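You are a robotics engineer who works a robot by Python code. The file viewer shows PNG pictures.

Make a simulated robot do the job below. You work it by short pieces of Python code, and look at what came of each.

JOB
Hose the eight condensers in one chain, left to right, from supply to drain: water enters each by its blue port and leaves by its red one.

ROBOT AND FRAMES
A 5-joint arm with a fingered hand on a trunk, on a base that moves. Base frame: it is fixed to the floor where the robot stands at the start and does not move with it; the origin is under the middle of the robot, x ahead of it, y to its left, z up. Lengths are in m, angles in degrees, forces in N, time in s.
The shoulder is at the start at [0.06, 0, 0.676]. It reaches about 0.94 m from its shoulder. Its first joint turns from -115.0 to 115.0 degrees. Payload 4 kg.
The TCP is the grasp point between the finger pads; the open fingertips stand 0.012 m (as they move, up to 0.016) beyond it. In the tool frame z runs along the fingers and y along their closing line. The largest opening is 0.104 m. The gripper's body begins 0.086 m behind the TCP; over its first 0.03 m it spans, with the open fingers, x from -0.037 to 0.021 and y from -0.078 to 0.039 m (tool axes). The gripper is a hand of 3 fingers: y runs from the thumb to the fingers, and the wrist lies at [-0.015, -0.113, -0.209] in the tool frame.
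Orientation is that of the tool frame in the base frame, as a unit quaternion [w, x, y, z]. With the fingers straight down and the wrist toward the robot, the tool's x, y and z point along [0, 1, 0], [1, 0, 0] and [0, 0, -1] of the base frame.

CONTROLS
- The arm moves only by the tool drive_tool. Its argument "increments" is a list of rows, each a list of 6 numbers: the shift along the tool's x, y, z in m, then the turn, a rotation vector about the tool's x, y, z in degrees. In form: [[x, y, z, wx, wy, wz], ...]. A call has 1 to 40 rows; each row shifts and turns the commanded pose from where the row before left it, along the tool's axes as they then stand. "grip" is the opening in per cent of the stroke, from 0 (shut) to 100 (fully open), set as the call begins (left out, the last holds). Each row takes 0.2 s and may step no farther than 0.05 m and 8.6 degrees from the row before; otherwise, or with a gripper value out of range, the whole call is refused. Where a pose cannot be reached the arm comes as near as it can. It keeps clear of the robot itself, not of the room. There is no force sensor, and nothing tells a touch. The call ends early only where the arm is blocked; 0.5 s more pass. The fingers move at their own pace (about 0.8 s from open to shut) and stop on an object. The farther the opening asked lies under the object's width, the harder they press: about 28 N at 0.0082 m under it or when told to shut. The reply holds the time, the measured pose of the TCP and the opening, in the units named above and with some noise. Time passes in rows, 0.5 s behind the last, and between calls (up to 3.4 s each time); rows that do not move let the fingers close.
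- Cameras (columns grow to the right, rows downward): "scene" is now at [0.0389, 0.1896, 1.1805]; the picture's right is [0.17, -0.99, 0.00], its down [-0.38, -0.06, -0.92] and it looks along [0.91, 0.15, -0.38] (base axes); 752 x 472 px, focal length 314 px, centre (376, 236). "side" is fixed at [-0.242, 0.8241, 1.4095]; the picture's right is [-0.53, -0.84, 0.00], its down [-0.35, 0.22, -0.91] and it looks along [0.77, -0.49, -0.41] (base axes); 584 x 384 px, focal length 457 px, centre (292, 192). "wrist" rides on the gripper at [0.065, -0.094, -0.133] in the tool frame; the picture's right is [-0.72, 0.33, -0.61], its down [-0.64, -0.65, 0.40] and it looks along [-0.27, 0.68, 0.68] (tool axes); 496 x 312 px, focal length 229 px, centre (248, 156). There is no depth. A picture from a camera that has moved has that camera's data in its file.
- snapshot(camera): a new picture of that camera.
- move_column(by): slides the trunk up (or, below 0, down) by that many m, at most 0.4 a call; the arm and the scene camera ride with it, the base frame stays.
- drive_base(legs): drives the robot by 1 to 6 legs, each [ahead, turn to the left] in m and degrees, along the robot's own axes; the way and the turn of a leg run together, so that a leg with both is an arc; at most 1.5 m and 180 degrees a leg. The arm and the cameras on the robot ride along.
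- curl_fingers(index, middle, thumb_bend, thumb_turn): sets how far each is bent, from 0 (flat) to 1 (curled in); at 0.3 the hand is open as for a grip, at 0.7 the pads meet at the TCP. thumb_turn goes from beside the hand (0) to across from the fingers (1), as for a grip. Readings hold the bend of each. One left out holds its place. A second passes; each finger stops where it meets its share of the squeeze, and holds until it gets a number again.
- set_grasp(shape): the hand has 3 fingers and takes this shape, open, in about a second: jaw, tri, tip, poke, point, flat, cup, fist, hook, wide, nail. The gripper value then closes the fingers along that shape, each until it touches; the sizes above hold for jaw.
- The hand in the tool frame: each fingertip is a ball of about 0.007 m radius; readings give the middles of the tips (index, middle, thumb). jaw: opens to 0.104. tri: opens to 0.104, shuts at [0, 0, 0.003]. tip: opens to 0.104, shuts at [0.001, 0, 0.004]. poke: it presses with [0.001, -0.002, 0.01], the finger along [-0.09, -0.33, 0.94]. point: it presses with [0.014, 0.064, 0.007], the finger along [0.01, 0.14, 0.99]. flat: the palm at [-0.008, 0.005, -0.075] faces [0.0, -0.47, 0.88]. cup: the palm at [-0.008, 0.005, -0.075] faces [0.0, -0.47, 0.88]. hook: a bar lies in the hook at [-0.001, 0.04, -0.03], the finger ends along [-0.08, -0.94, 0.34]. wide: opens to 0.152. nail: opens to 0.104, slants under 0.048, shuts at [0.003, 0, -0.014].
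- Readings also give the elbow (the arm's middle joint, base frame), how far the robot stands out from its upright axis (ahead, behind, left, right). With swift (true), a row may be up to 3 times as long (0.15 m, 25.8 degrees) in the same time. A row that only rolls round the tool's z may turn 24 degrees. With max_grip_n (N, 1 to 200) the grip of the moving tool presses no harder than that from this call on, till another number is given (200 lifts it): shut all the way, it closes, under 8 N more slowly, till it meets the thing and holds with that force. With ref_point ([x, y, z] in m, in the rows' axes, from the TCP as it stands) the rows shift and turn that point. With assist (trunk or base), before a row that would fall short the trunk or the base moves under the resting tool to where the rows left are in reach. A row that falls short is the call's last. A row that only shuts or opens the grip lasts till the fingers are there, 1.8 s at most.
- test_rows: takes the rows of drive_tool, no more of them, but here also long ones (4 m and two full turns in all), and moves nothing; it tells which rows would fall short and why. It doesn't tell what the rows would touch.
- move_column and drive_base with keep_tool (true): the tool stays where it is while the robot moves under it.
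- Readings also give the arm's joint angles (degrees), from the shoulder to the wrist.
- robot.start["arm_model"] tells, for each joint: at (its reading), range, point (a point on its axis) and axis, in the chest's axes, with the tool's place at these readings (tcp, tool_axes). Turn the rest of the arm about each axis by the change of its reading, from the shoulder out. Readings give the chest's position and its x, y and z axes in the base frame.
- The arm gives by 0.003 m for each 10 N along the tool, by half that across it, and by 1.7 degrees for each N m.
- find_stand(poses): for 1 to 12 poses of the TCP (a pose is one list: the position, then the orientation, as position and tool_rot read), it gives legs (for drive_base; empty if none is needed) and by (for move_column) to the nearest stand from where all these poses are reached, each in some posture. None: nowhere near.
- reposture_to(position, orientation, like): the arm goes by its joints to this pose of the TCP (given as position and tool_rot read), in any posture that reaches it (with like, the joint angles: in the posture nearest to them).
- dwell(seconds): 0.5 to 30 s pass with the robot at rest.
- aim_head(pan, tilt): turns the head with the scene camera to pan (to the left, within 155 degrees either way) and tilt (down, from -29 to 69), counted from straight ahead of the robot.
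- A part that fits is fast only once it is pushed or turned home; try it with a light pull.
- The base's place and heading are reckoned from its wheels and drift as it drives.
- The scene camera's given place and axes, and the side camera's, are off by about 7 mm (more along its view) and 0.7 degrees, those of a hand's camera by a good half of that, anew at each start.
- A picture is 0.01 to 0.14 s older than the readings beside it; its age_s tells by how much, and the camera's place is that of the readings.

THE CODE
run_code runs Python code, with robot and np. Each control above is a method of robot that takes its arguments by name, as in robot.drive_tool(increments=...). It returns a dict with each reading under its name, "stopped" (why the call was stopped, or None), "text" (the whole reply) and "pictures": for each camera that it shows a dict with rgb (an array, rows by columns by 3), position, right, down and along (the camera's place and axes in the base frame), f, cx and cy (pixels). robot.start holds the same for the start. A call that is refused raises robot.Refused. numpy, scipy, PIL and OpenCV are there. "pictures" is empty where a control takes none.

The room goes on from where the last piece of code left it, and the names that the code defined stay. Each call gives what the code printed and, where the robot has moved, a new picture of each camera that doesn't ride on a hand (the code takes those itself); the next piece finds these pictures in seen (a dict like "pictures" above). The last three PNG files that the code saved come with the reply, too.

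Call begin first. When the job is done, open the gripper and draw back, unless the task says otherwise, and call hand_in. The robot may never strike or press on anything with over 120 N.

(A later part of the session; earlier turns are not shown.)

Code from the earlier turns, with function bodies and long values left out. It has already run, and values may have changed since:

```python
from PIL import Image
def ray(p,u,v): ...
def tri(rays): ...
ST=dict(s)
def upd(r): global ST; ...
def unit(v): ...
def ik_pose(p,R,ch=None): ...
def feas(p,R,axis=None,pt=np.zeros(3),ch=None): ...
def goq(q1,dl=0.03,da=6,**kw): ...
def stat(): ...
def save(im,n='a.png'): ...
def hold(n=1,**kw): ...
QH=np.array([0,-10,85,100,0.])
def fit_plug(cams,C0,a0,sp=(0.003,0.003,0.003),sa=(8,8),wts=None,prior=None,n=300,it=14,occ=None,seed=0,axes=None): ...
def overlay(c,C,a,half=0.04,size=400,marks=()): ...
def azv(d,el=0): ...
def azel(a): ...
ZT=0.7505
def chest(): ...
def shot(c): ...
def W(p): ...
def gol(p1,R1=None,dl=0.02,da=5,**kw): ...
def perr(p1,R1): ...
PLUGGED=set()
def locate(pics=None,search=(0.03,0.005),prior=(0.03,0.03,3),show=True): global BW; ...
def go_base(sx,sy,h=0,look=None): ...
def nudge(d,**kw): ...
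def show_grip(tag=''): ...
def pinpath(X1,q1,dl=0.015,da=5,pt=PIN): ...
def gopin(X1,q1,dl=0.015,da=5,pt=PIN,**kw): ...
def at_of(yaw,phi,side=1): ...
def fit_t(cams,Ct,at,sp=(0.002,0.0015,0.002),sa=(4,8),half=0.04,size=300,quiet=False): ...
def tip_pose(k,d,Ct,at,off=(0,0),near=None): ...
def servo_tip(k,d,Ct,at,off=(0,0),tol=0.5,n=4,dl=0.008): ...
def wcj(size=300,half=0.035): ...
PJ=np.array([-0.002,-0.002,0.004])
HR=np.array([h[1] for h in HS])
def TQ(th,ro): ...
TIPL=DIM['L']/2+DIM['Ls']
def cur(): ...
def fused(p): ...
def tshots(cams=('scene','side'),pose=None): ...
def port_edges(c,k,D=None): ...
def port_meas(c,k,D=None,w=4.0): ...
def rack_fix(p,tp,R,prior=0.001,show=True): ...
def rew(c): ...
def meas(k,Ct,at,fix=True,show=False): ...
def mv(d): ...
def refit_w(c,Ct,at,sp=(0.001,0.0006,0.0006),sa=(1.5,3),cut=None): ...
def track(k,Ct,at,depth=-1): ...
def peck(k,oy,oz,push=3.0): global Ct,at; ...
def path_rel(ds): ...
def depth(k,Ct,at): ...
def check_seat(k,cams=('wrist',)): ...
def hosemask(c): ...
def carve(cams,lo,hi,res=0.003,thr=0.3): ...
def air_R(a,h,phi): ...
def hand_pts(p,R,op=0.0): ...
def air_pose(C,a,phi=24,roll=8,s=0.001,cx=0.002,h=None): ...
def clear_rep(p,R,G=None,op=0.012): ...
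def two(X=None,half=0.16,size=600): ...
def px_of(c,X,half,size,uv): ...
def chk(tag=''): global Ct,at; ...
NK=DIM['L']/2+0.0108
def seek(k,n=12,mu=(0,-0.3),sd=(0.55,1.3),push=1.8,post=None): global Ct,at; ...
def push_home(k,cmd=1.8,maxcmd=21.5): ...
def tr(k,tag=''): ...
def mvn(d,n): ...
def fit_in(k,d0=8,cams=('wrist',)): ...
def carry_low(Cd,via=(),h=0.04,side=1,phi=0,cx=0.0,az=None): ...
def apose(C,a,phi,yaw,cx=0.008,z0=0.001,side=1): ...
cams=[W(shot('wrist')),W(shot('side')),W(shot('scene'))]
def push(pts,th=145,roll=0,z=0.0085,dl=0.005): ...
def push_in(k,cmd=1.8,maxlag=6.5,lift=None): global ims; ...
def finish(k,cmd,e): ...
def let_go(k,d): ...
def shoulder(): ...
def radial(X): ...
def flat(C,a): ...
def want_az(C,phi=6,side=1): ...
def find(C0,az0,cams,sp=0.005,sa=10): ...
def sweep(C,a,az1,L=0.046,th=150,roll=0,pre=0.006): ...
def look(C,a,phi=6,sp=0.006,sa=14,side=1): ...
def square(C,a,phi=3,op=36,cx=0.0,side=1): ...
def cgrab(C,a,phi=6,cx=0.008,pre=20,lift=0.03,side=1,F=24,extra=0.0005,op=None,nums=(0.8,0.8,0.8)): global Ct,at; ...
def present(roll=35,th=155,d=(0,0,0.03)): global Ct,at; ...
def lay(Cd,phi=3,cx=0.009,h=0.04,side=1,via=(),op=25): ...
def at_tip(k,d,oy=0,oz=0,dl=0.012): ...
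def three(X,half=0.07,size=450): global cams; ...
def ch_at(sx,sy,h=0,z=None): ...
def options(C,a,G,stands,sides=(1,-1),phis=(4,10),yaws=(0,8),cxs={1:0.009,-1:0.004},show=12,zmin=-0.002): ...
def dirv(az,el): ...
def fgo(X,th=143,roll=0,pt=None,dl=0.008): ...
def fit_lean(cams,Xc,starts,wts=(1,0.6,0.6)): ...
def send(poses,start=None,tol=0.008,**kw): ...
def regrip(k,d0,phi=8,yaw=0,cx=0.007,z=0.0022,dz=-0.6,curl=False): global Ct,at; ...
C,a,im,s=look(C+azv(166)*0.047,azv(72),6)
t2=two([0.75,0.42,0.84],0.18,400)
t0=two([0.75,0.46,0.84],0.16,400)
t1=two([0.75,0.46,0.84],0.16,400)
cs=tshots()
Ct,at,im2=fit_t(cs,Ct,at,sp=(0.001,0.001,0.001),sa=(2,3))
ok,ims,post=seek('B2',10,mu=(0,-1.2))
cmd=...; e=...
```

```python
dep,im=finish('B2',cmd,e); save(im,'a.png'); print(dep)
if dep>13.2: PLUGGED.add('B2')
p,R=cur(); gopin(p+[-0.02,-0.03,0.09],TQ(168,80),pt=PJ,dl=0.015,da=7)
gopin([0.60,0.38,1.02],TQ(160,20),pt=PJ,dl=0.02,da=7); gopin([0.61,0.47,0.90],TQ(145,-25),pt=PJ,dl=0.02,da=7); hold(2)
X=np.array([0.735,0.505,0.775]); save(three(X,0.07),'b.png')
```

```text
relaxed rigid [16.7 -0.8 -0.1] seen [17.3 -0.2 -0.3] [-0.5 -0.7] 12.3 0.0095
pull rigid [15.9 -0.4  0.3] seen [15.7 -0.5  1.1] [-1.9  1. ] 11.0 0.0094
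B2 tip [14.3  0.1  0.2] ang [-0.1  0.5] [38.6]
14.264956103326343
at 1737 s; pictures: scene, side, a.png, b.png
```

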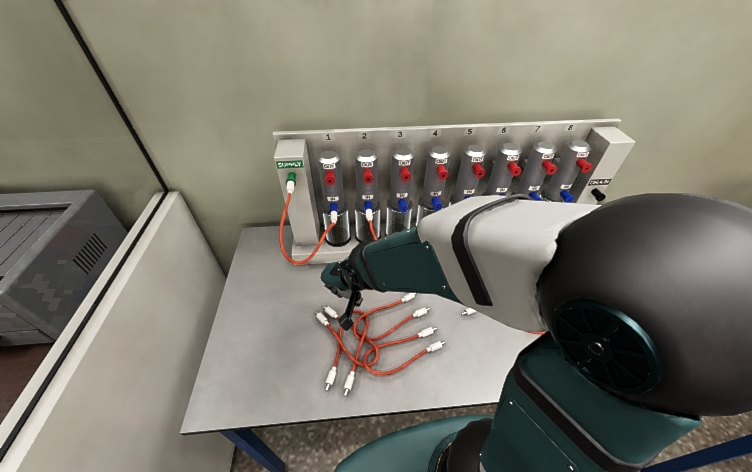

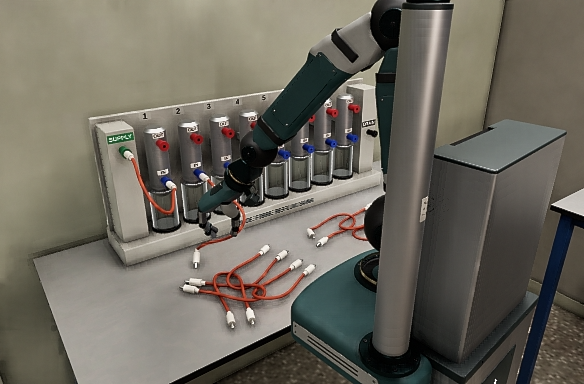

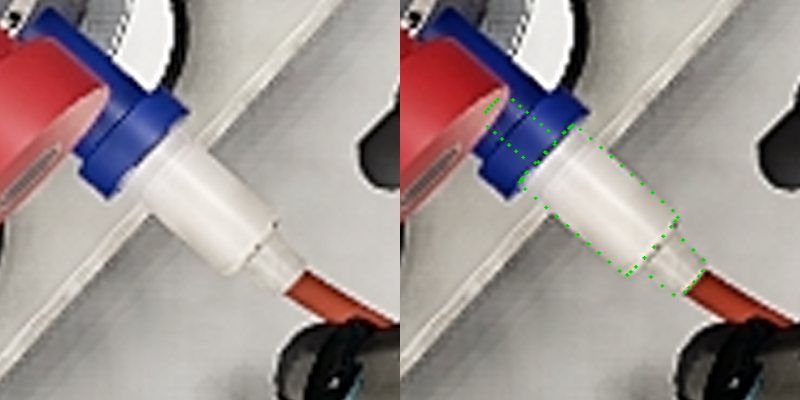

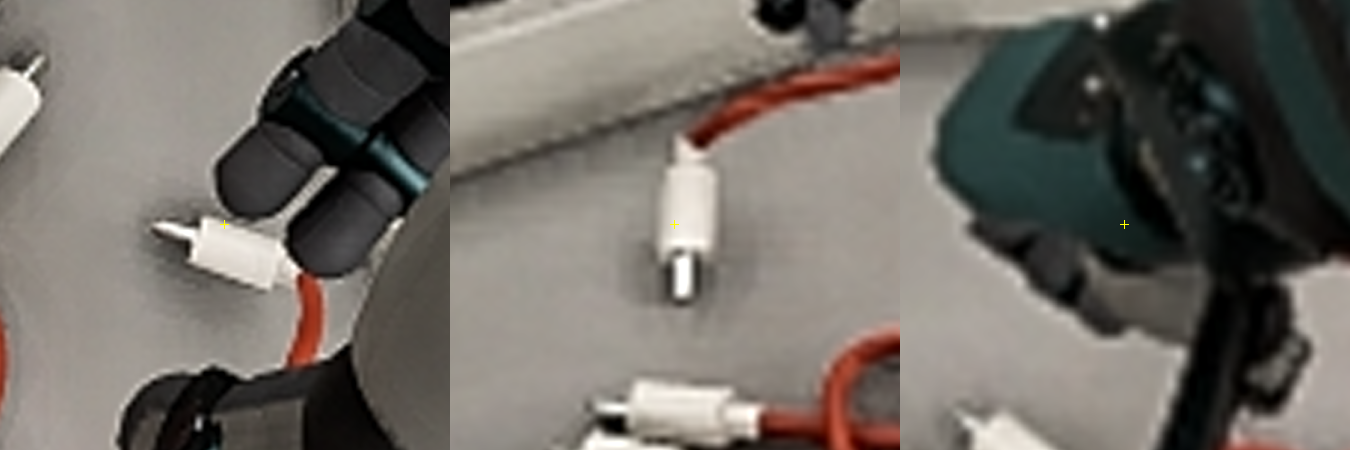

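```python
Xc,rs=tri([ray(c,*px_of(c,X,0.07,450,uv)) for c,uv in zip(cams[:2],[(237,253),(238,205)])]); print(Xc,rs)
C,a,s2=fit_lean(cams[:2],Xc,[(160,-35),(150,-45)])
save(np.hstack([overlay(c,C,a,0.04,300) for c in cams]),'a.png')
cSprev=None
gopin([0.60,0.40,0.92],TQ(150,10),pt=PJ,dl=0.02,da=7); c2=[W(shot('wrist')),W(shot('side')),W(shot('scene'))]
G=carve([cams[0],c2[1],c2[0]],[0.62,0.33,0.772],[0.80,0.53,0.96]); G=G[np.linalg.norm(G-C,axis=1)>0.024]; print(len(G))
for z in np.arange(0.78,0.96,0.02):
    g=G[np.abs(G[:,2]-z)<0.01]
    if len(g): print(round(z,2),len(g),g.mean(0).round(3),g.min(0)[:2].round(3),g.max(0)[:2].round(3))
sh=shoulder(); out=options(C,a,G[::2],[(round(sh[0],3),round(sh[1],3))],sides=(1,),phis=(2,6),yaws=(-8,0,8))
save(np.hstack([overlay(c,np.array([0.72,0.44,0.84]),None,0.16,450) for c in c2]),'b.png')
```

```text
[0.7414 0.4971 0.7751] [0.0014, 0.0014]
[0.745  0.4971 0.7698] [152.4 -33.8] [55.2, 51.9]
[0.7451 0.4971 0.7699] [151.7 -35.3] [55.3, 51.5]
1218
0.78 372 [0.639 0.459 0.777] [0.62  0.345] [0.767 0.501]
0.8 85 [0.737 0.477 0.801] [0.62  0.441] [0.755 0.492]
0.82 98 [0.721 0.469 0.819] [0.701 0.462] [0.737 0.483]
0.84 12 [0.694 0.453 0.837] [0.671 0.42 ] [0.707 0.468]
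0.86 100 [0.659 0.419 0.861] [0.65  0.408] [0.671 0.429]
0.88 60 [0.648 0.417 0.877] [0.638 0.411] [0.656 0.429]
0.9 8 [0.634 0.415 0.897] [0.629 0.414] [0.638 0.417]
0.92 232 [0.763 0.405 0.923] [0.725 0.399] [0.8   0.414]
0.94 226 [0.761 0.414 0.936] [0.713 0.405] [0.8   0.423]
5 (np.float64(0.274), np.float64(0.281)) 1 2 -8 [ -1.  34. 129. -36. -41.] table 14 body 81 rack 60 hose 0
3 (np.float64(0.274), np.float64(0.281)) 1 6 -8 [ -1.  33. 127. -28. -39.] table 15 body 84 rack 57 hose -2
2 (np.float64(0.274), np.float64(0.281)) 1 2 0 [ -1.  33. 126. -25. -47.] table 13 body 80 rack 61 hose -3
0 (np.float64(0.274), np.float64(0.281)) 1 6 0 [ -1.  32. 124. -18. -44.] table 13 body 82 rack 57 hose -5
-1 (np.float64(0.274), np.float64(0.281)) 1 2 8 [ -2.  32. 123. -15. -53.] table 11 body 77 rack 62 hose -6
-2 (np.float64(0.274), np.float64(0.281)) 1 6 8 [ -1.  33. 120.  -8. -50.] table 10 body 79 rack 59 hose -7
at 1739 s; pictures: scene, side, a.png, b.png
```

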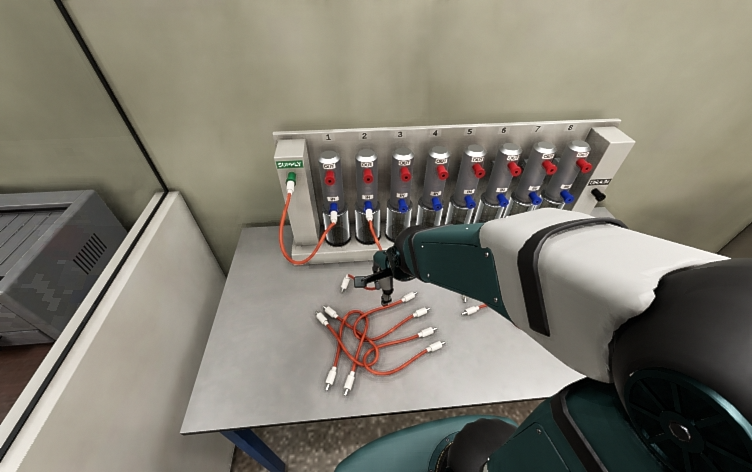

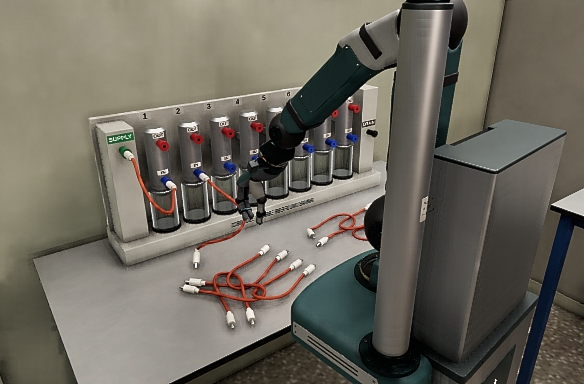

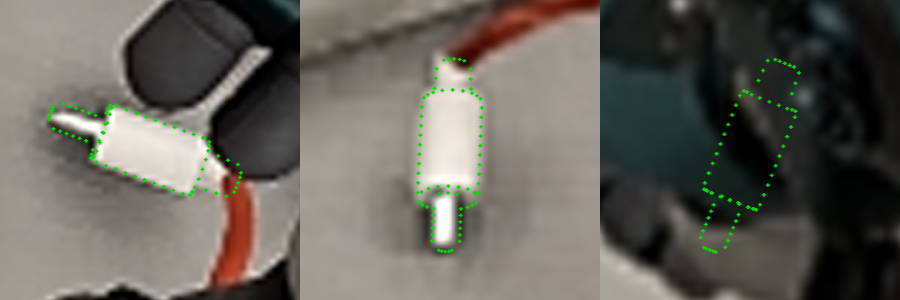

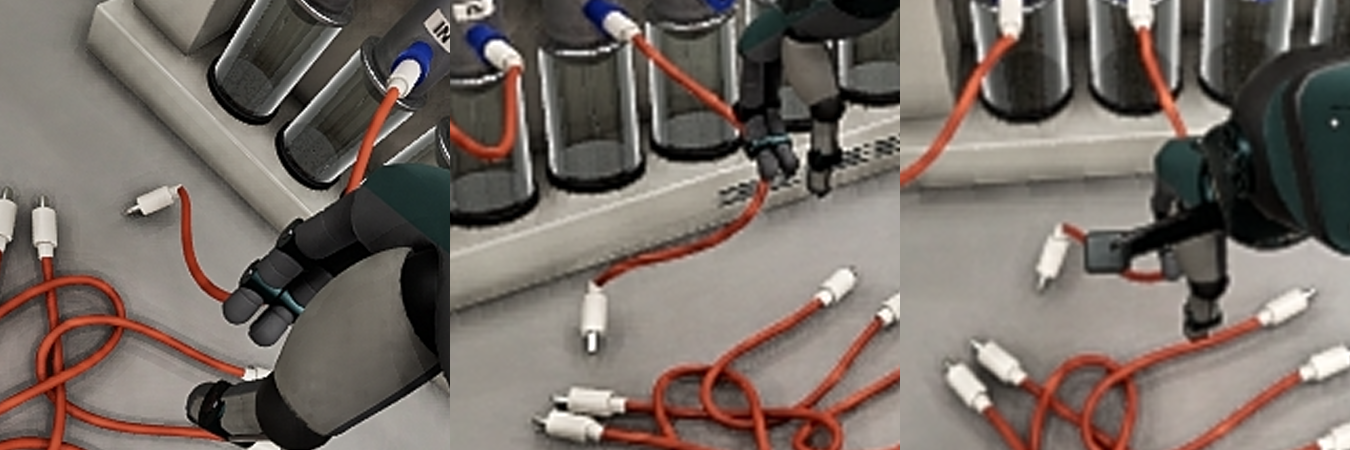

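```python
G=G[(G[:,2]>0.79)|(np.linalg.norm(G-C,axis=1)<0.05)]
N0=C-a*NK
for az in (152,125,100):
    a_=dirv(az,-35); C_=N0+a_*NK; G_=G[np.linalg.norm(G-N0,axis=1)>0.012]
    print('---',az); _=options(C_,a_,G_[::2],[(0.275,y) for y in (0.28,0.40,0.50,0.57)],sides=(1,),phis=(4,),yaws=(-5,3),show=4)
```

```text
--- 152
8 (0.275, 0.57) 1 4 -5 [ -3.  29. 129. -15. -66.] table 8 body 70 rack 44 hose 3
8 (0.275, 0.5) 1 4 -5 [ -3.  28. 131. -19. -59.] table 9 body 73 rack 47 hose 3
7 (0.275, 0.4) 1 4 -5 [ -2.  29. 132. -24. -51.] table 11 body 78 rack 53 hose 2
4 (0.275, 0.57) 1 4 3 [ -3.  29. 127.  -7. -72.] table 6 body 67 rack 46 hose -1
--- 125
18 (0.275, 0.4) 1 4 -5 [ -0.  36. 139. -55. -34.] table 10 body 60 rack 53 hose 13
17 (0.275, 0.5) 1 4 -5 [ -1.  31. 137. -39. -41.] table 14 body 83 rack 42 hose 12
16 (0.275, 0.57) 1 4 -5 [ -1.  30. 133. -30. -46.] table 13 body 80 rack 36 hose 11
15 (0.275, 0.4) 1 4 3 [ -1.  32. 136. -43. -40.] table 13 body 76 rack 50 hose 10
--- 100
20 (0.275, 0.57) 1 4 3 [ -1.  35. 138. -52. -38.] table 11 body 62 rack 39 hose 15
18 (0.275, 0.57) 1 4 -5 [ -0.  39. 140. -65. -32.] table 8 body 45 rack 45 hose 18
18 (0.275, 0.5) 1 4 3 [ -0.  41. 141. -71. -36.] table 8 body 34 rack 51 hose 16
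2 (0.275, 0.5) 1 4 -5 [  0.  47. 141. -84. -30.] table 4 body 17 rack 54 hose 19
at 1739 s; pictures: none, as the robot has not moved
```

```python
def park():
    p,R=cur(); sh=shoulder(); d=unit([p[0]-sh[0],p[1]-sh[1],0]); X=np.array([sh[0],sh[1],0])+d*0.34; X[2]=max(p[2],chest()[0][2]+0.05)
    gopin(X,TQ(165,0),pt=PJ,dl=0.03,da=7); goq(QH,dl=0.04,da=8)
park(); go_base(0.275,0.47,0,look=[0.8,0.48,0.88])
gopin([0.60,0.52,0.90],TQ(150,-10),pt=PJ,dl=0.03,da=7); gopin([0.68,0.52,0.815],TQ(135,-20),pt=PJ,dl=0.015,da=7); hold(1)
save(three(C,0.06),'a.png')
C,a,s2=fit_lean(cams,C,[tuple(azel(a))])
```

```text
locate n [12] shift mm/deg [ 4.66 -0.91 -0.49] med px 0.09
locate n [11] shift mm/deg [ 0.01 -0.26  0.02] med px 0.08
shoulder [0.278  0.4697 1.0195] [ 0.218   0.4705 -0.8057]
Traceback (most recent call last):
  File "code209", line 5, in <module>
    gopin([0.60,0.52,0.90],TQ(150,-10),pt=PJ,dl=0.03,da=7); gopin([0.68,0.52,0.815],TQ(135,-20),pt=PJ,dl=0.015,da=7); hold(1)
    ~~~~~^^^^^^^^^^^^^^^^^^^^^^^^^^^^^^^^^^^^^^^^^^^^^^^^^
  File "code44", line 28, in gopin
    if m<0.5: raise RuntimeError('path margin %.1f'%m)
              ^^^^^^^^^^^^^^^^^^^^^^^^^^^^^^^^^^^^^^^^
RuntimeError: path margin -1.7
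at 1753 s; pictures: scene, side
```

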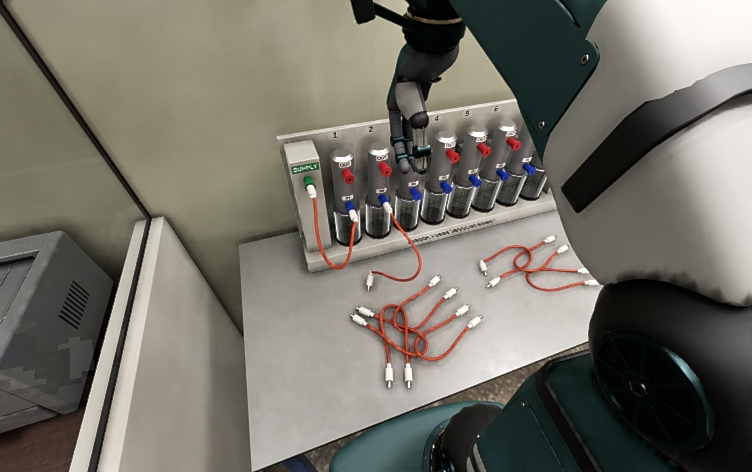

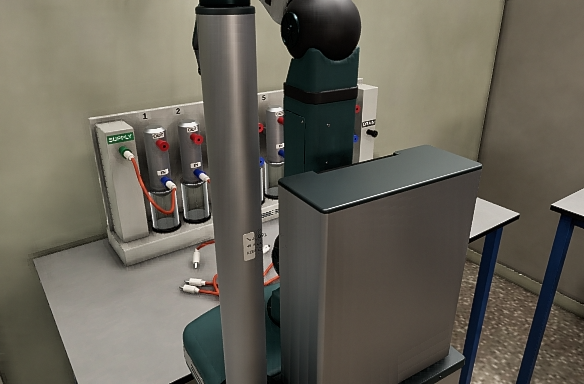

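```python
upd(robot.drive_base(legs=[[-0.04,0]])); hold(1); locate(search=(0.01,0.005))
cS=W(shot('scene')); cD=W(shot('side'))
GL=carve([cS,cD,c2[2]],[0.62,0.50,0.84],[0.80,0.66,1.06]); print(len(GL))
for z in np.arange(0.86,1.06,0.03):
    g=GL[np.abs(GL[:,2]-z)<0.015]
    if len(g): print(round(z,2),len(g),g.min(0)[:2].round(3),g.max(0)[:2].round(3))
G2=carve([cS,c2[1],c2[0]],[0.62,0.33,0.79],[0.80,0.50,0.96]); print(len(G2))
for z in np.arange(0.80,0.96,0.02):
    g=G2[np.abs(G2[:,2]-z)<0.01]
    if len(g): print(round(z,2),len(g),g.mean(0).round(3),g.min(0)[:2].round(3),g.max(0)[:2].round(3))
def path_clear(X1,q1,G,pt=PJ,op=0.012):
    P,m=pinpath(np.array(X1,float),q1,0.015,6,pt)
    return round(m,1),round(min((np.linalg.norm(hand_pts(p,R,op)[:,None]-G[None],axis=-1)-HR[:,None]).min() for p,R in P)*1000)
GA=np.vstack([GL[::3],G2[::2]])
print(path_clear([0.59,0.52,0.87],TQ(158,-15),GA))
```

```text
locate n [11] shift mm/deg [ 0.22  0.25 -0.02] med px 0.10
locate n [12] shift mm/deg [ 0.   -0.02  0.  ] med px 0.10
2397
0.92 125 [0.704 0.521] [0.8   0.563]
0.95 1123 [0.656 0.515] [0.8   0.593]
0.98 378 [0.632 0.527] [0.767 0.614]
1.01 337 [0.62  0.572] [0.749 0.617]
1.04 434 [0.674 0.605] [0.8   0.617]
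1224
0.8 79 [0.744 0.478 0.802] [0.731 0.465] [0.755 0.486]
0.82 158 [0.717 0.466 0.821] [0.692 0.447] [0.74  0.483]
0.84 140 [0.685 0.446 0.839] [0.668 0.42 ] [0.707 0.468]
0.86 138 [0.661 0.424 0.86 ] [0.65  0.408] [0.671 0.444]
0.88 49 [0.649 0.417 0.876] [0.641 0.411] [0.656 0.432]
0.9 4 [0.638 0.414 0.897] [0.635 0.414] [0.641 0.414]
0.92 225 [0.764 0.405 0.923] [0.728 0.399] [0.8   0.414]
0.94 364 [0.768 0.416 0.939] [0.716 0.405] [0.8   0.426]
(3.9, 11)
at 1754 s; pictures: scene, side
```

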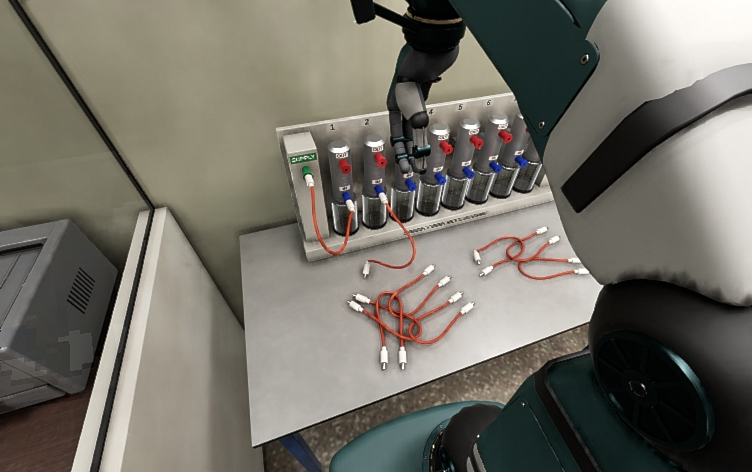

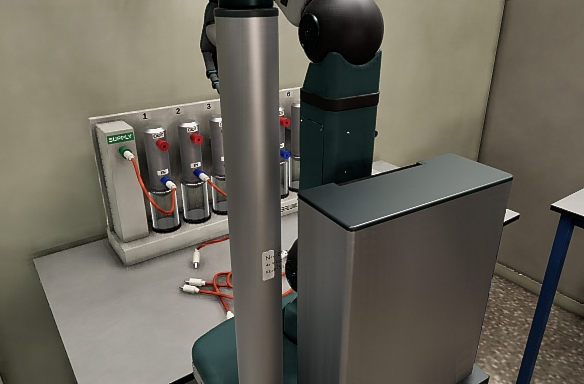

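```python
for X1,q1 in [([0.565,0.50,1.0],TQ(175,-10)),([0.575,0.50,0.84],TQ(172,-20)),([0.66,0.515,0.815],TQ(148,-30)),([0.695,0.52,0.80],TQ(132,-35))]:
    r=path_clear(X1,q1,GA); print(r)
    if r[0]<0.6: break
    gopin(X1,q1,pt=PJ,dl=0.02,da=7)
hold(1); save(three(C,0.06),'a.png')
C,a,s2=fit_lean(cams[:2],C,[tuple(azel(a))])
```

```text
(6.9, 38)
(15.0, 24)
(12.1, 20)
(8.0, 21)
[0.7489 0.4959 0.7688] [154.2 -34.3] [26.4, 18.9]
at 1762 s; pictures: scene, side, a.png
```

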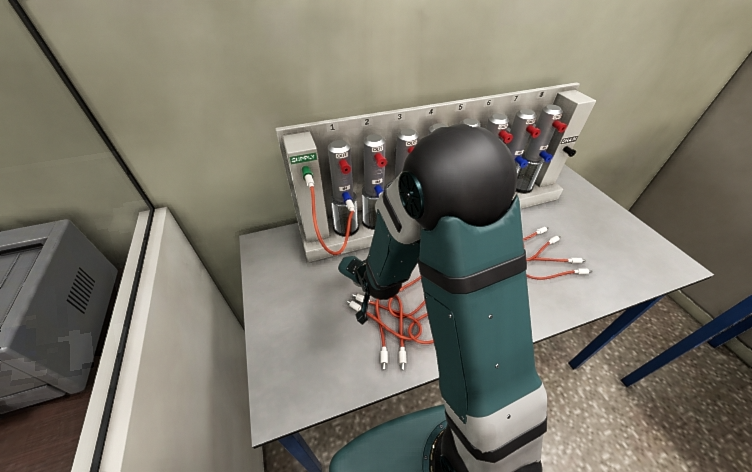

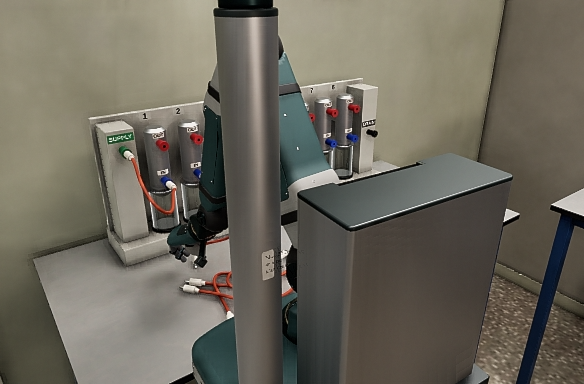

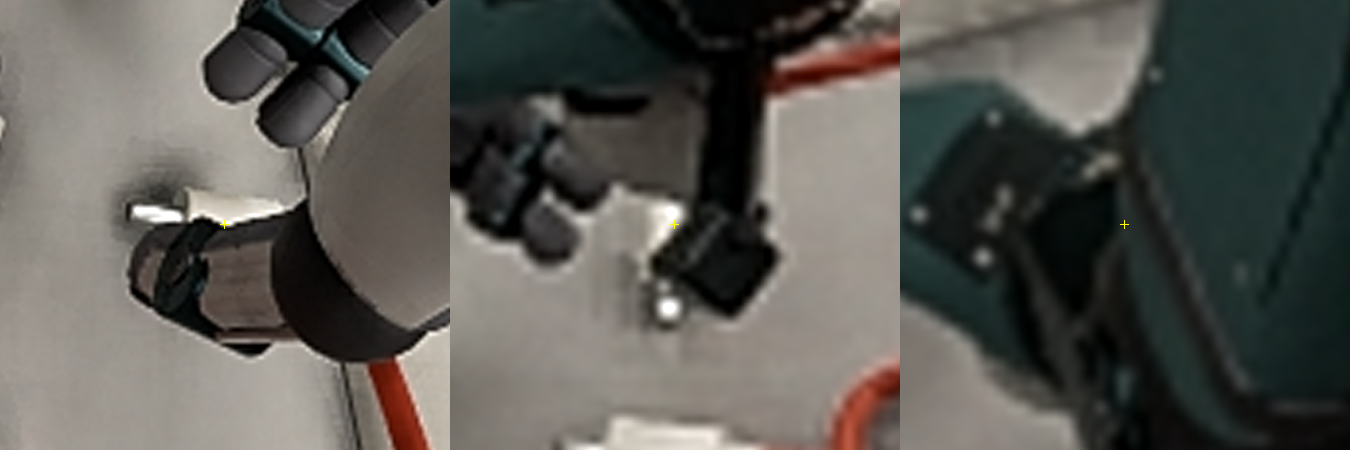

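```python
C=np.array([0.7465,0.4966,0.7695]); a=dirv(153,-35); N0=C-a*NK; tip=C+a*TIPL
hold(1,grip=45); hold(2); PTH=np.array(ST['fingertips'])[2]; print(PTH)
def arcpt(az,ex=0.0,L=0.039): return np.array([N0[0],N0[1],ZT+0.0105])+azv(az)*L+azv(az+90)*(0.0125+ex)
q_=TQ(135,-20)
print(path_clear(arcpt(153,0.008)+[0,0,0.015],q_,GA,PTH))
gopin(arcpt(153,0.008)+[-0.005,0,0.02],q_,pt=PTH,dl=0.01,da=6); gopin(arcpt(153,0.008),q_,pt=PTH,dl=0.008); i0=wcj(300,0.05)
for az in (150,135,118): gopin(arcpt(az),q_,pt=PTH,dl=0.005)
i1=wcj(300,0.05)
gopin(arcpt(118,0.008),q_,pt=PTH,dl=0.005); gopin(arcpt(118,0.008)+[-0.02,-0.008,0.025],q_,pt=PTH,dl=0.008); hold(2); w1=W(shot('wrist'))
C,a,s2=fit_lean([w1],N0+dirv(122,-35)*NK,[(122,-35),(135,-35),(110,-35)],wts=(1,))
save(np.hstack([i0,i1,overlay(w1,C,a,0.05,300)]),'a.png')
```

```text
[-0.0003 -0.0317  0.0026]
(11.0, 12)
[0.7568 0.5022 0.7739] [141.8 -48.2] [43.0]
[0.7563 0.5021 0.775 ] [138.4 -55. ] [45.4]
[0.7567 0.5012 0.7725] [131.5 -42.9] [31.4]
at 1772 s; pictures: scene, side, a.png
```

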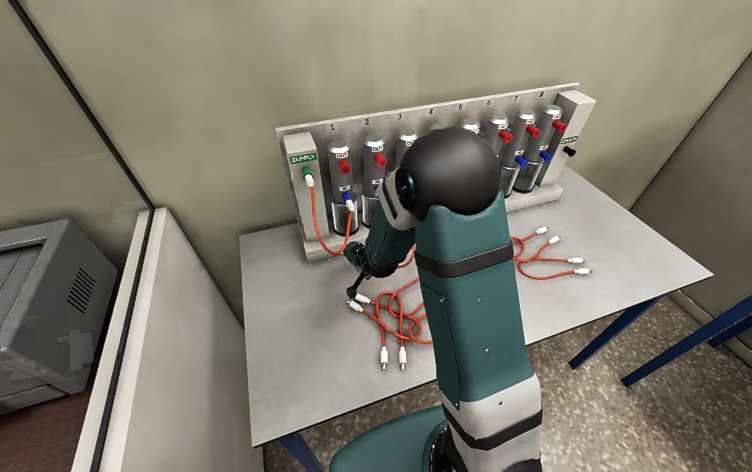

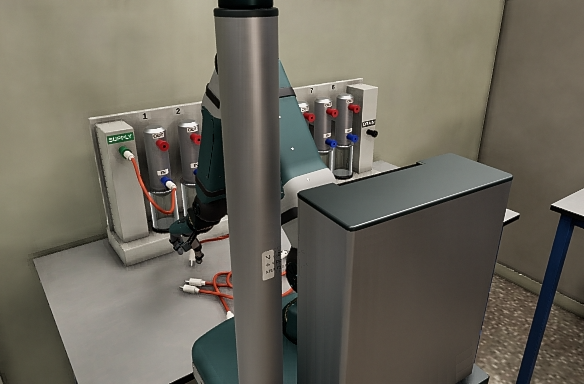

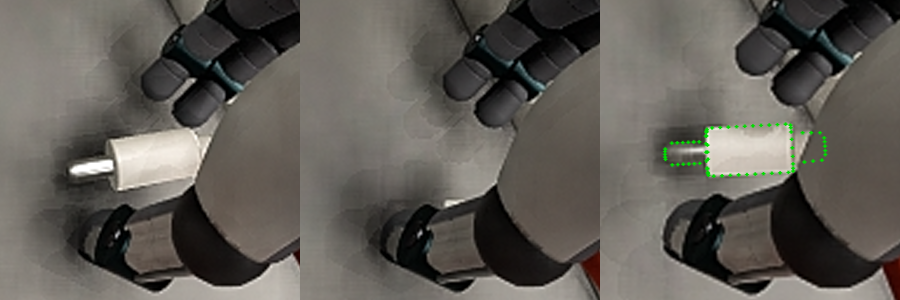

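```python
hold(1,grip=28); p,R=cur(); gopin(p+R@PJ+[-0.012,-0.02,0.012],TQ(128,-45),pt=PJ,dl=0.008,da=6); hold(2); w2=W(shot('wrist')); cD=W(shot('side'))
C,a,s2=fit_lean([w1,w2],C,[(138,-50),(135,-57),(143,-45)],wts=(1,1))
save(np.hstack([overlay(c,C,a,0.05,350) for c in (w1,w2,cD)]),'a.png')
N1=C-a*NK; w=np.clip(1-np.linalg.norm(G2-N0,axis=1)/0.2,0,1)[:,None]; G=G2+w*(N1-N0); print(N1-N0)
sh=shoulder(); out=options(C,a,np.vstack([G[::2],GL[::3]]),[(round(sh[0],3),round(sh[1],3))],sides=(1,),phis=(3,7),yaws=(-5,3,10))
```

```text
[0.7566 0.5018 0.7753] [136.3 -58.7] [44.9, 35.0]
[0.7563 0.5019 0.7755] [136.1 -59.5] [45.4, 34.4]
[0.7564 0.5019 0.7753] [139.2 -54.6] [43.3, 36.2]
[0.0014 0.0055 0.0127]
18 (np.float64(0.236), np.float64(0.469)) 1 7 -5 [ -2.  39. 134. -59. -58.] table 22 body 35 rack 53 hose 13
16 (np.float64(0.236), np.float64(0.469)) 1 3 3 [ -3.  39. 134. -57. -67.] table 20 body 35 rack 53 hose 11
15 (np.float64(0.236), np.float64(0.469)) 1 7 3 [ -3.  37. 133. -51. -65.] table 20 body 48 rack 52 hose 10
12 (np.float64(0.236), np.float64(0.469)) 1 3 10 [ -3.  37. 133. -50. -72.] table 18 body 48 rack 53 hose 7
11 (np.float64(0.236), np.float64(0.469)) 1 7 10 [ -3.  35. 132. -43. -70.] table 18 body 60 rack 53 hose 6
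7 (np.float64(0.236), np.float64(0.469)) 1 3 -5 [ -2.  41. 135. -66. -61.] table 22 body 22 rack 54 hose 14
at 1776 s; pictures: scene, side, a.png
```

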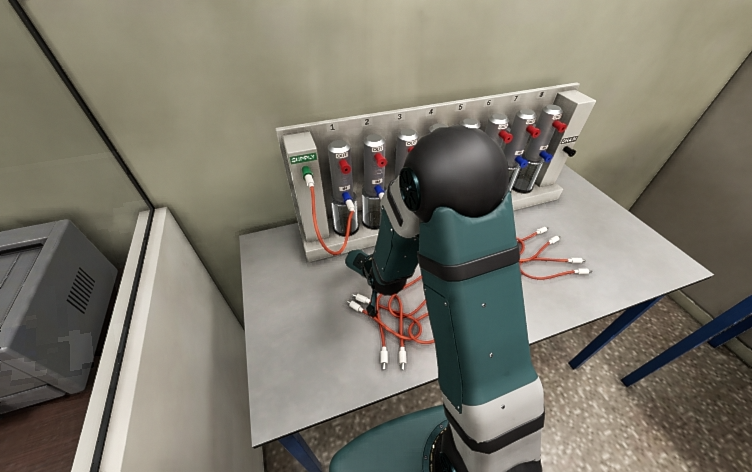

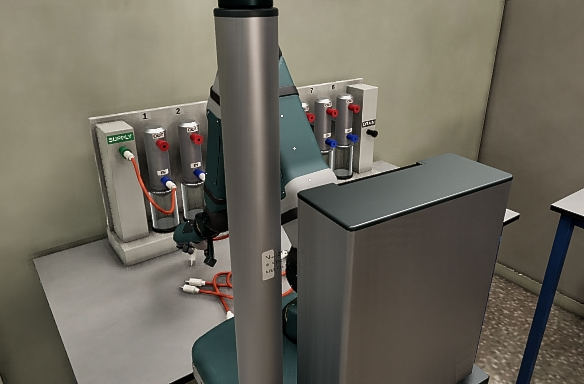

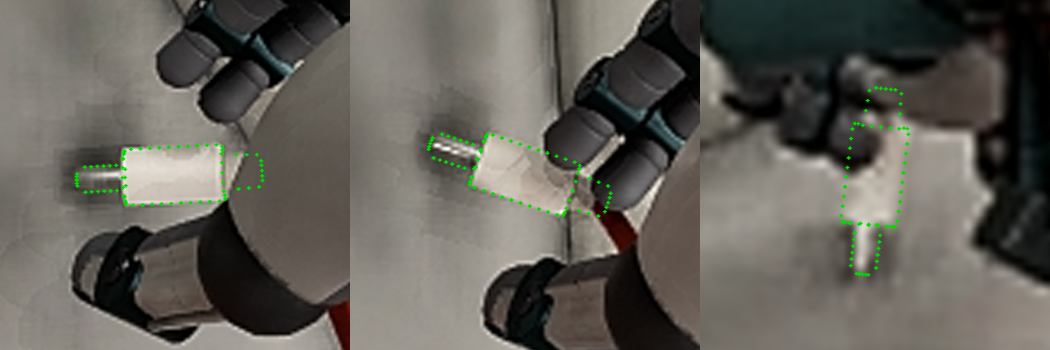

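```python
def agrab(C,a,phi=4,yaw=4,cx=0.007,z0=0.0038,G=None,lift=(-0.005,0,0.02)):
    global Ct,at
    pg,Rg,qg,m=apose(C,a,phi,yaw,cx,z0); print(qg.round(0),round(m,1),clear_rep(pg,Rg,G))
    pp,Rp=feas(pg-Rg[:,2]*0.025,Rg); qp=ik_pose(pp,Rp)[0]
    hold(1,grip=27); gopin(pp+Rp@PJ,qp,pt=PJ,dl=0.01,da=6); hold(1); w3=W(shot('wrist'))
    C1,a1,s=fit_plug([w3],C,a,sp=(0.001,0.001,0.001),sa=(3,3)); print('check',((C1-C)*1000).round(1),azel(a1),s); ims=[overlay(w3,C,a,0.04,300)]
    gol(pg,Rg,dl=0.007); hold(1); e=perr(pg,Rg)[0]
    if np.abs(e).max()>0.7: nudge(-e/1000*0.8); e=perr(pg,Rg)[0]
    w4=W(shot('wrist')); C1,a1,s=fit_plug([w4],C,a,sp=(0.001,0.001,0.001),sa=(3,3)); print('err',e.round(1),'check',((C1-C)*1000).round(1),azel(a1),s); ims.append(overlay(w4,C,a,0.04,300))
    hold(1,max_grip_n=24)
    upd(robot.curl_fingers(index=0.78,middle=0.78,thumb_bend=0.78)); show_grip('curl')
    T=np.array(ST['fingertips']); Ct=np.array([cx+0.003,(T[0,1]+T[2,1])/2,z0+0.001]); at=at_of(yaw,phi); ims.append(chk('shut'))
    if ST['finger_gap']>0.003: gol(cur()[0]+np.array(lift),dl=0.007); hold(1); show_grip('up'); ims.append(chk('up'))
    return ims
ims=agrab(C,a,G=G); save(np.hstack(ims),'a.png')
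```

```text
[ -7.  38. 134. -55. -67.] 13.2 table 18 rack 52 hose 12
check [0.8 0.6 2. ] [135.3 -61.6] [26.4]
err [ 0.8 -0.2  0.3] check [0.3 1.2 1.8] [131.  -60.6] [32.8]
curl gap 0.0 [[7.7, 3.6, -2.3], [-9.5, -5.0, -11.0], [1.9, -3.6, 0.7]] [0.73, 0.77, 0.72, 1.0]
shut C [ 4.5 -1.3  4.6] yaw,phi [7.2 8.4] tip [32.1  2.2  8.7] 27.9 gap 0.0 [0.73, 0.77, 0.72, 1.0]
at 1782 s; pictures: scene, side, a.png
```

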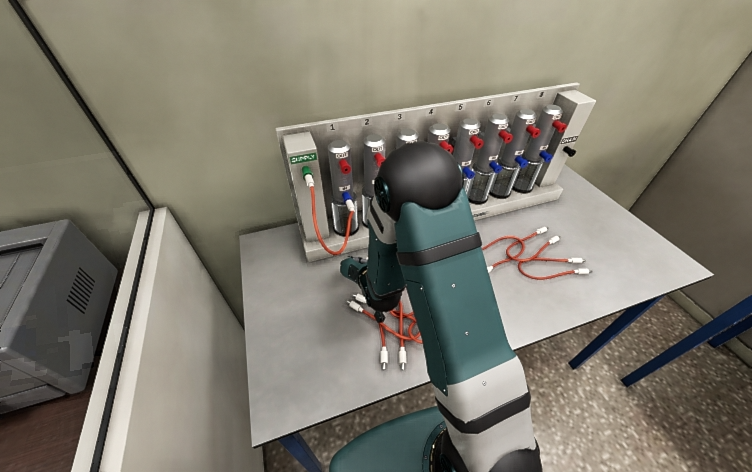

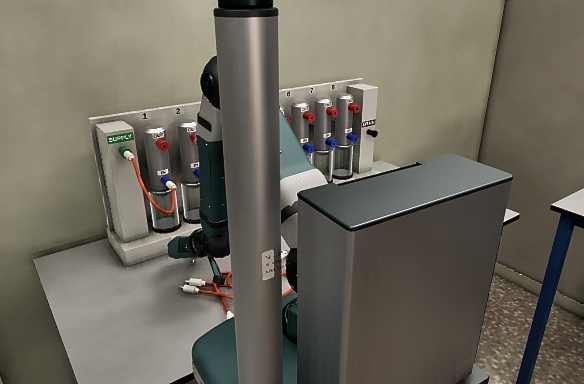

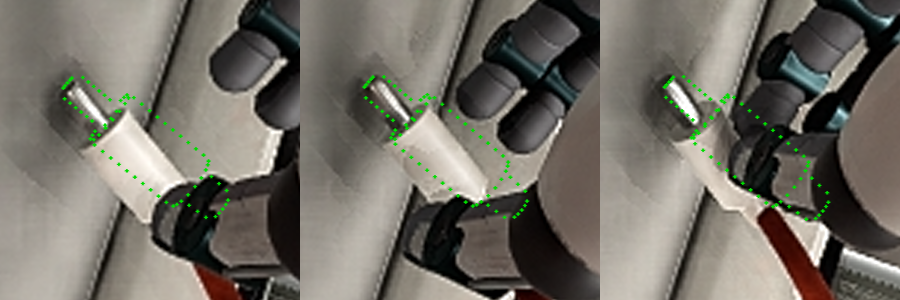

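```python
hold(2,grip=28); p,R=cur(); gol(p-R[:,2]*0.025+[0,0,0.004],dl=0.008); hold(3); w3=W(shot('wrist'))
p,R=cur(); gopin(p+R@PJ+[-0.0,-0.012,0.02],TQ(135,-30),pt=PJ,dl=0.008,da=6); hold(3); w4=W(shot('wrist')); cD=W(shot('side'))
for w_ in ([w3],[w4],[w3,w4]):
    C1,a1,s2=fit_lean(w_,C+[0.003,0,0],[(150,-45),(125,-55),(165,-55)],wts=(1,1)); print()
save(np.hstack([overlay(c,C1,a1,0.05,350) for c in (w3,w4,cD)]),'a.png')
```

```text
[0.7611 0.4961 0.7725] [134.4 -44.5] [42.8]
[0.7589 0.4954 0.7753] [117.5 -56.1] [44.0]
[0.7589 0.4955 0.7753] [119.7 -55.3] [43.7]

[0.7586 0.4966 0.7738] [128.2 -51.2] [54.3]
[0.7584 0.4966 0.774 ] [127.  -53.4] [54.8]
[0.7575 0.4972 0.7748] [136.8 -50.2] [43.6]

[0.7591 0.4962 0.7734] [130.8 -49.9] [39.8, 52.2]
[0.7589 0.4962 0.7736] [130.4 -49.7] [39.4, 52.3]
[0.7587 0.4963 0.7735] [133.  -49.1] [40.6, 51.0]
at 1788 s; pictures: scene, side, a.png
```

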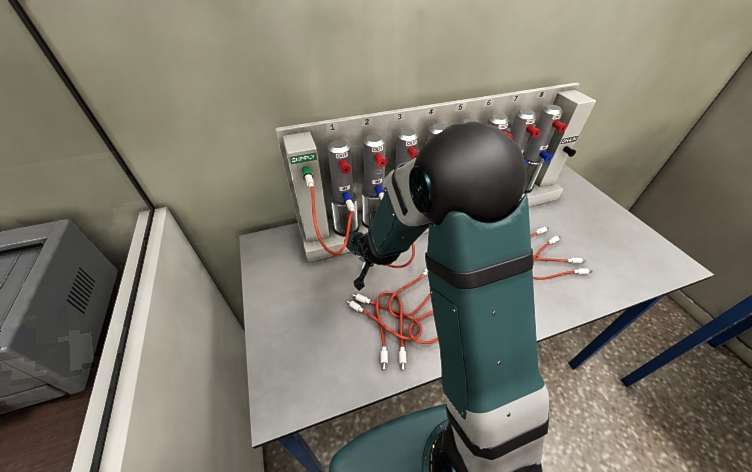

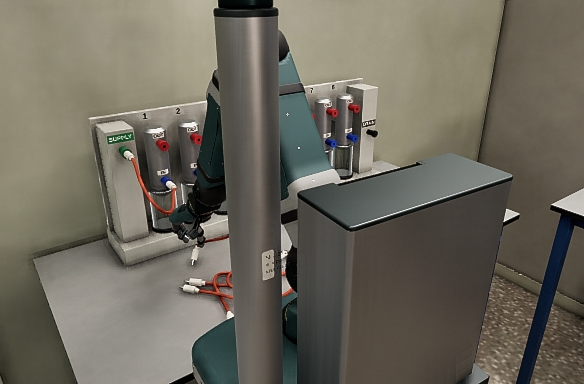

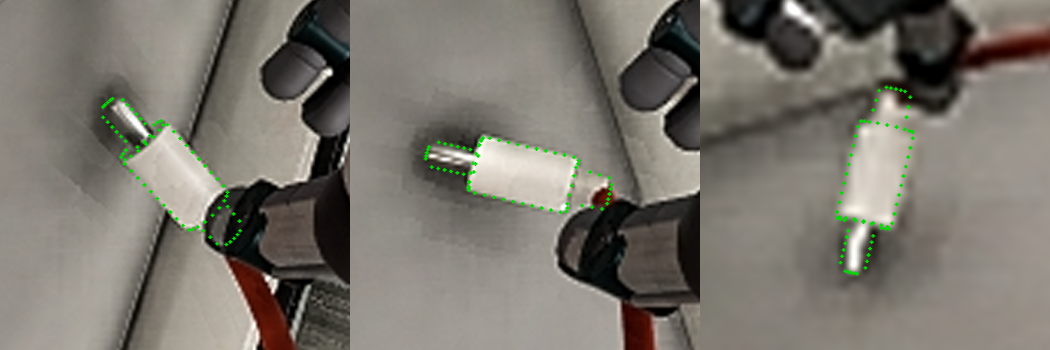

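```python
import inspect
stat()
im=three(C1,0.06,450)
r=fit_lean(cams,C1,[(131,-50),(120,-45),(140,-55)])
C1,a1=r[0],r[1]
save(np.vstack([im,np.hstack([overlay(c,C1,a1,0.06,450) for c in cams])]))
Image.fromarray(cams[0]['rgb']).resize((992,624)).save('w.png')
```

```text
t 1788.3 p [0.743  0.5011 0.824 ] q [ -4.9  23.9 128.5 -17.3 -30.3] gap 0.0287 chest [0.1561, 0.4665, 1.0194] base [0.1564, 0.4676, 1.5]
[0.7591 0.4963 0.7733] [127.7 -52.7] [56.2, 52.8, 12.5]
[0.7591 0.4964 0.7732] [127.9 -51.7] [56.0, 52.5, 12.4]
[0.7591 0.4963 0.7733] [127.6 -52.8] [56.3, 52.8, 12.5]
at 1788 s; pictures: a.png, w.png
```

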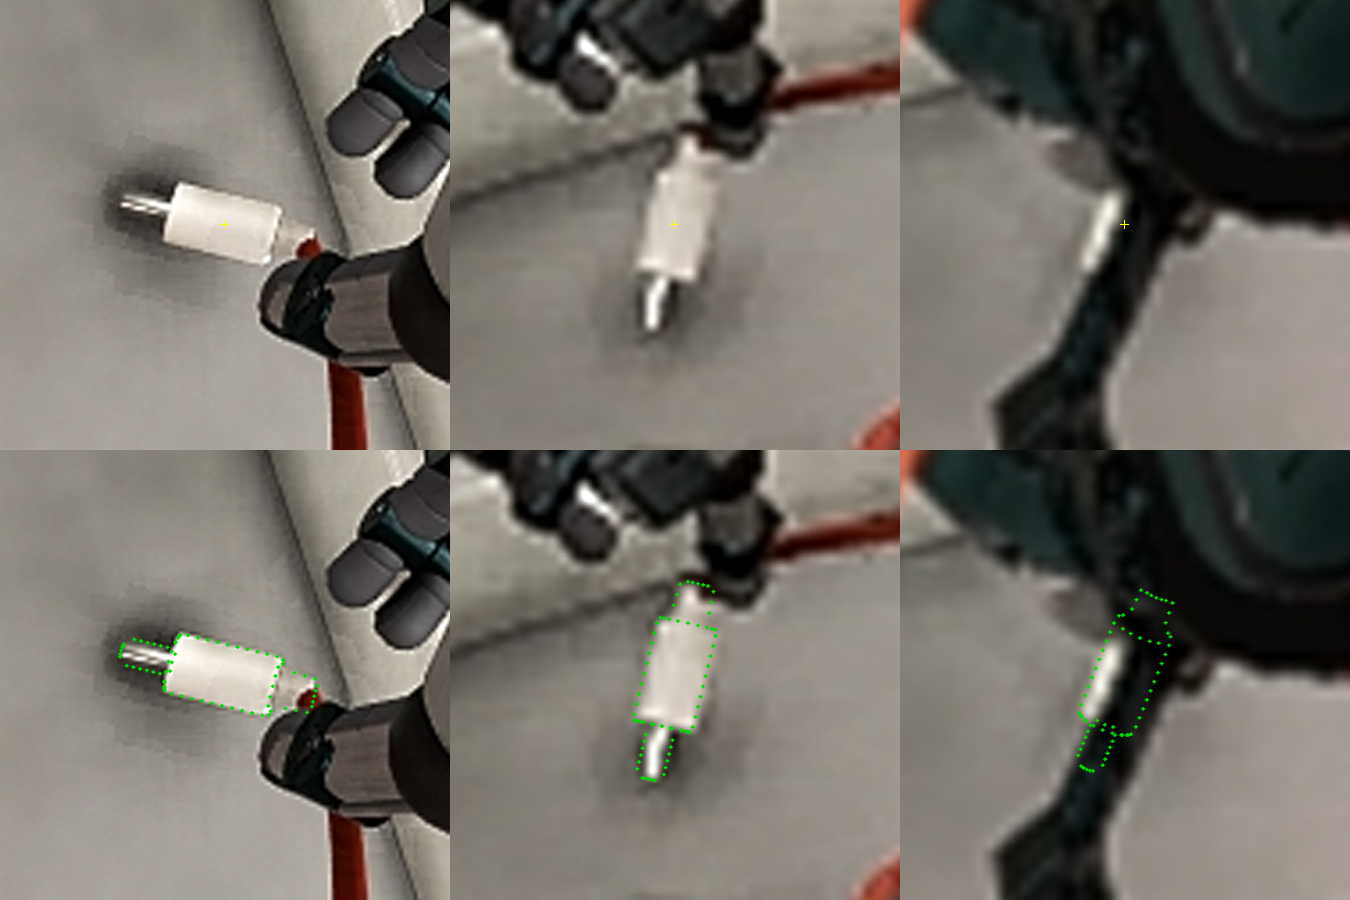

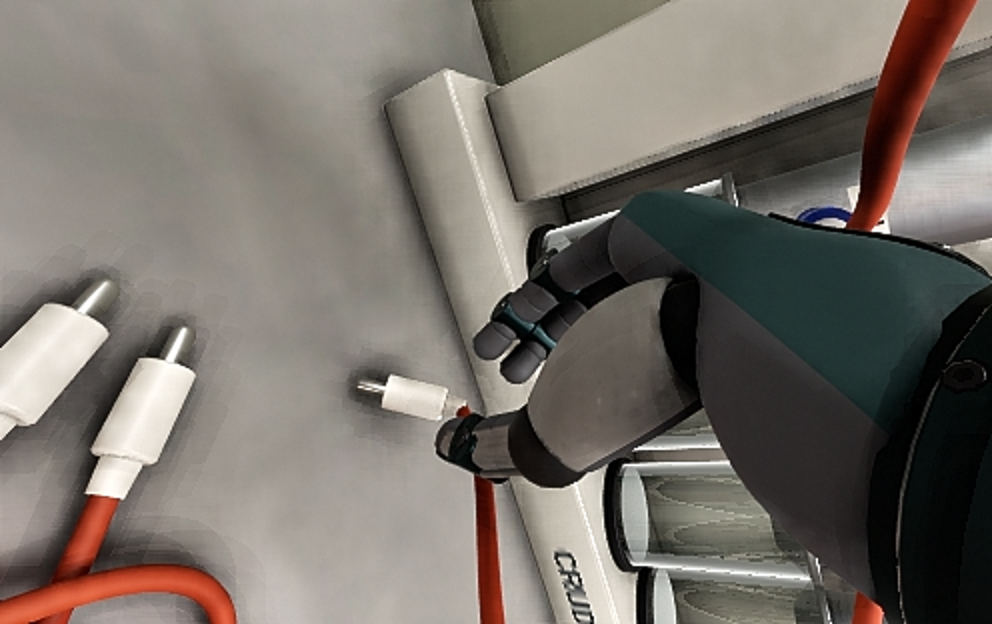

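```python
ims_=[overlay(c,np.array([0.72,0.47,0.84]),None,0.17,500,marks=list(G2[::max(1,len(G2)//60)])) for c in cams]
save(np.hstack(ims_))
for phi in (0,4,8):
  for yaw in (-4,4,12):
    for cx in (0.004,0.007):
        try:
            pg,Rg,qg,m=apose(C1,a1,phi,yaw,cx,0.0038); print(phi,yaw,cx,qg.round(0),round(m,1),clear_rep(pg,Rg,G2),clear_rep(pg,Rg,GL))
        except Exception as ex: print(phi,yaw,cx,'none')
for yaw,phi in ((4,4),(8,8),(0,0),(10,10)):
    o=tip_pose('R1',-0.02,np.array([0.009,0,0.005]),at_of(yaw,phi),near=np.array([0,60,60,0,100])); print(yaw,phi,None if o is None else (o[2].round(0),o[3]))
```

```text
0 -4 0.004 [ -6.  43. 134. -69. -56.] 12.6 table 13 rack 52 hose 11 table 13 rack 52 hose 64
0 -4 0.007 [ -6.  43. 134. -68. -56.] 12.6 table 15 rack 51 hose 9 table 15 rack 51 hose 61
0 4 0.004 [ -6.  40. 134. -60. -62.] 13.2 table 15 rack 51 hose 8 table 15 rack 51 hose 64
0 4 0.007 [ -6.  40. 134. -59. -62.] 13.2 table 17 rack 50 hose 6 table 17 rack 50 hose 62
0 12 0.004 [ -7.  38. 133. -51. -68.] 14.2 table 12 rack 51 hose 4 table 12 rack 51 hose 59
0 12 0.007 [ -7.  38. 133. -50. -68.] 14.3 table 15 rack 50 hose 2 table 15 rack 50 hose 57
4 -4 0.004 [ -6.  41. 134. -62. -54.] 13.0 table 14 rack 51 hose 10 table 14 rack 51 hose 59
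4 -4 0.007 [ -6.  40. 134. -61. -54.] 13.0 table 16 rack 50 hose 8 table 16 rack 50 hose 56
4 4 0.004 [ -6.  38. 133. -53. -60.] 14.0 table 15 rack 50 hose 7 table 15 rack 50 hose 57
4 4 0.007 [ -6.  38. 133. -52. -60.] 14.1 table 17 rack 49 hose 5 table 17 rack 49 hose 54
4 12 0.004 [ -7.  36. 131. -44. -66.] 15.5 table 12 rack 50 hose 3 table 12 rack 50 hose 49
4 12 0.007 [ -6.  36. 131. -43. -66.] 15.6 table 15 rack 49 hose 1 table 15 rack 49 hose 47
8 -4 0.004 [ -6.  39. 133. -55. -51.] 13.8 table 14 rack 50 hose 10 table 14 rack 50 hose 54
8 -4 0.007 [ -6.  38. 133. -54. -51.] 13.9 table 17 rack 49 hose 7 table 17 rack 49 hose 51
8 4 0.004 [ -6.  36. 132. -46. -57.] 15.3 table 15 rack 49 hose 6 table 15 rack 49 hose 49
8 4 0.007 [ -6.  36. 132. -45. -57.] 15.4 table 17 rack 48 hose 4 table 17 rack 48 hose 47
8 12 0.004 [ -7.  35. 130. -37. -63.] 17.2 table 12 rack 49 hose 2 table 12 rack 49 hose 39
8 12 0.007 [ -6.  34. 130. -36. -63.] 17.3 table 14 rack 48 hose -0 table 14 rack 48 hose 38
4 4 (array([-2., 28., 70., 76., 87.]), np.float64(26.27007231479972))
8 8 (array([-2., 24., 77., 67., 86.]), np.float64(32.94367422417478))
0 0 (array([-2., 33., 62., 85., 88.]), np.float64(19.704723727388938))
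10 10 (array([-2., 22., 81., 63., 85.]), np.float64(36.29366071591503))
at 1788 s; pictures: a.png
```

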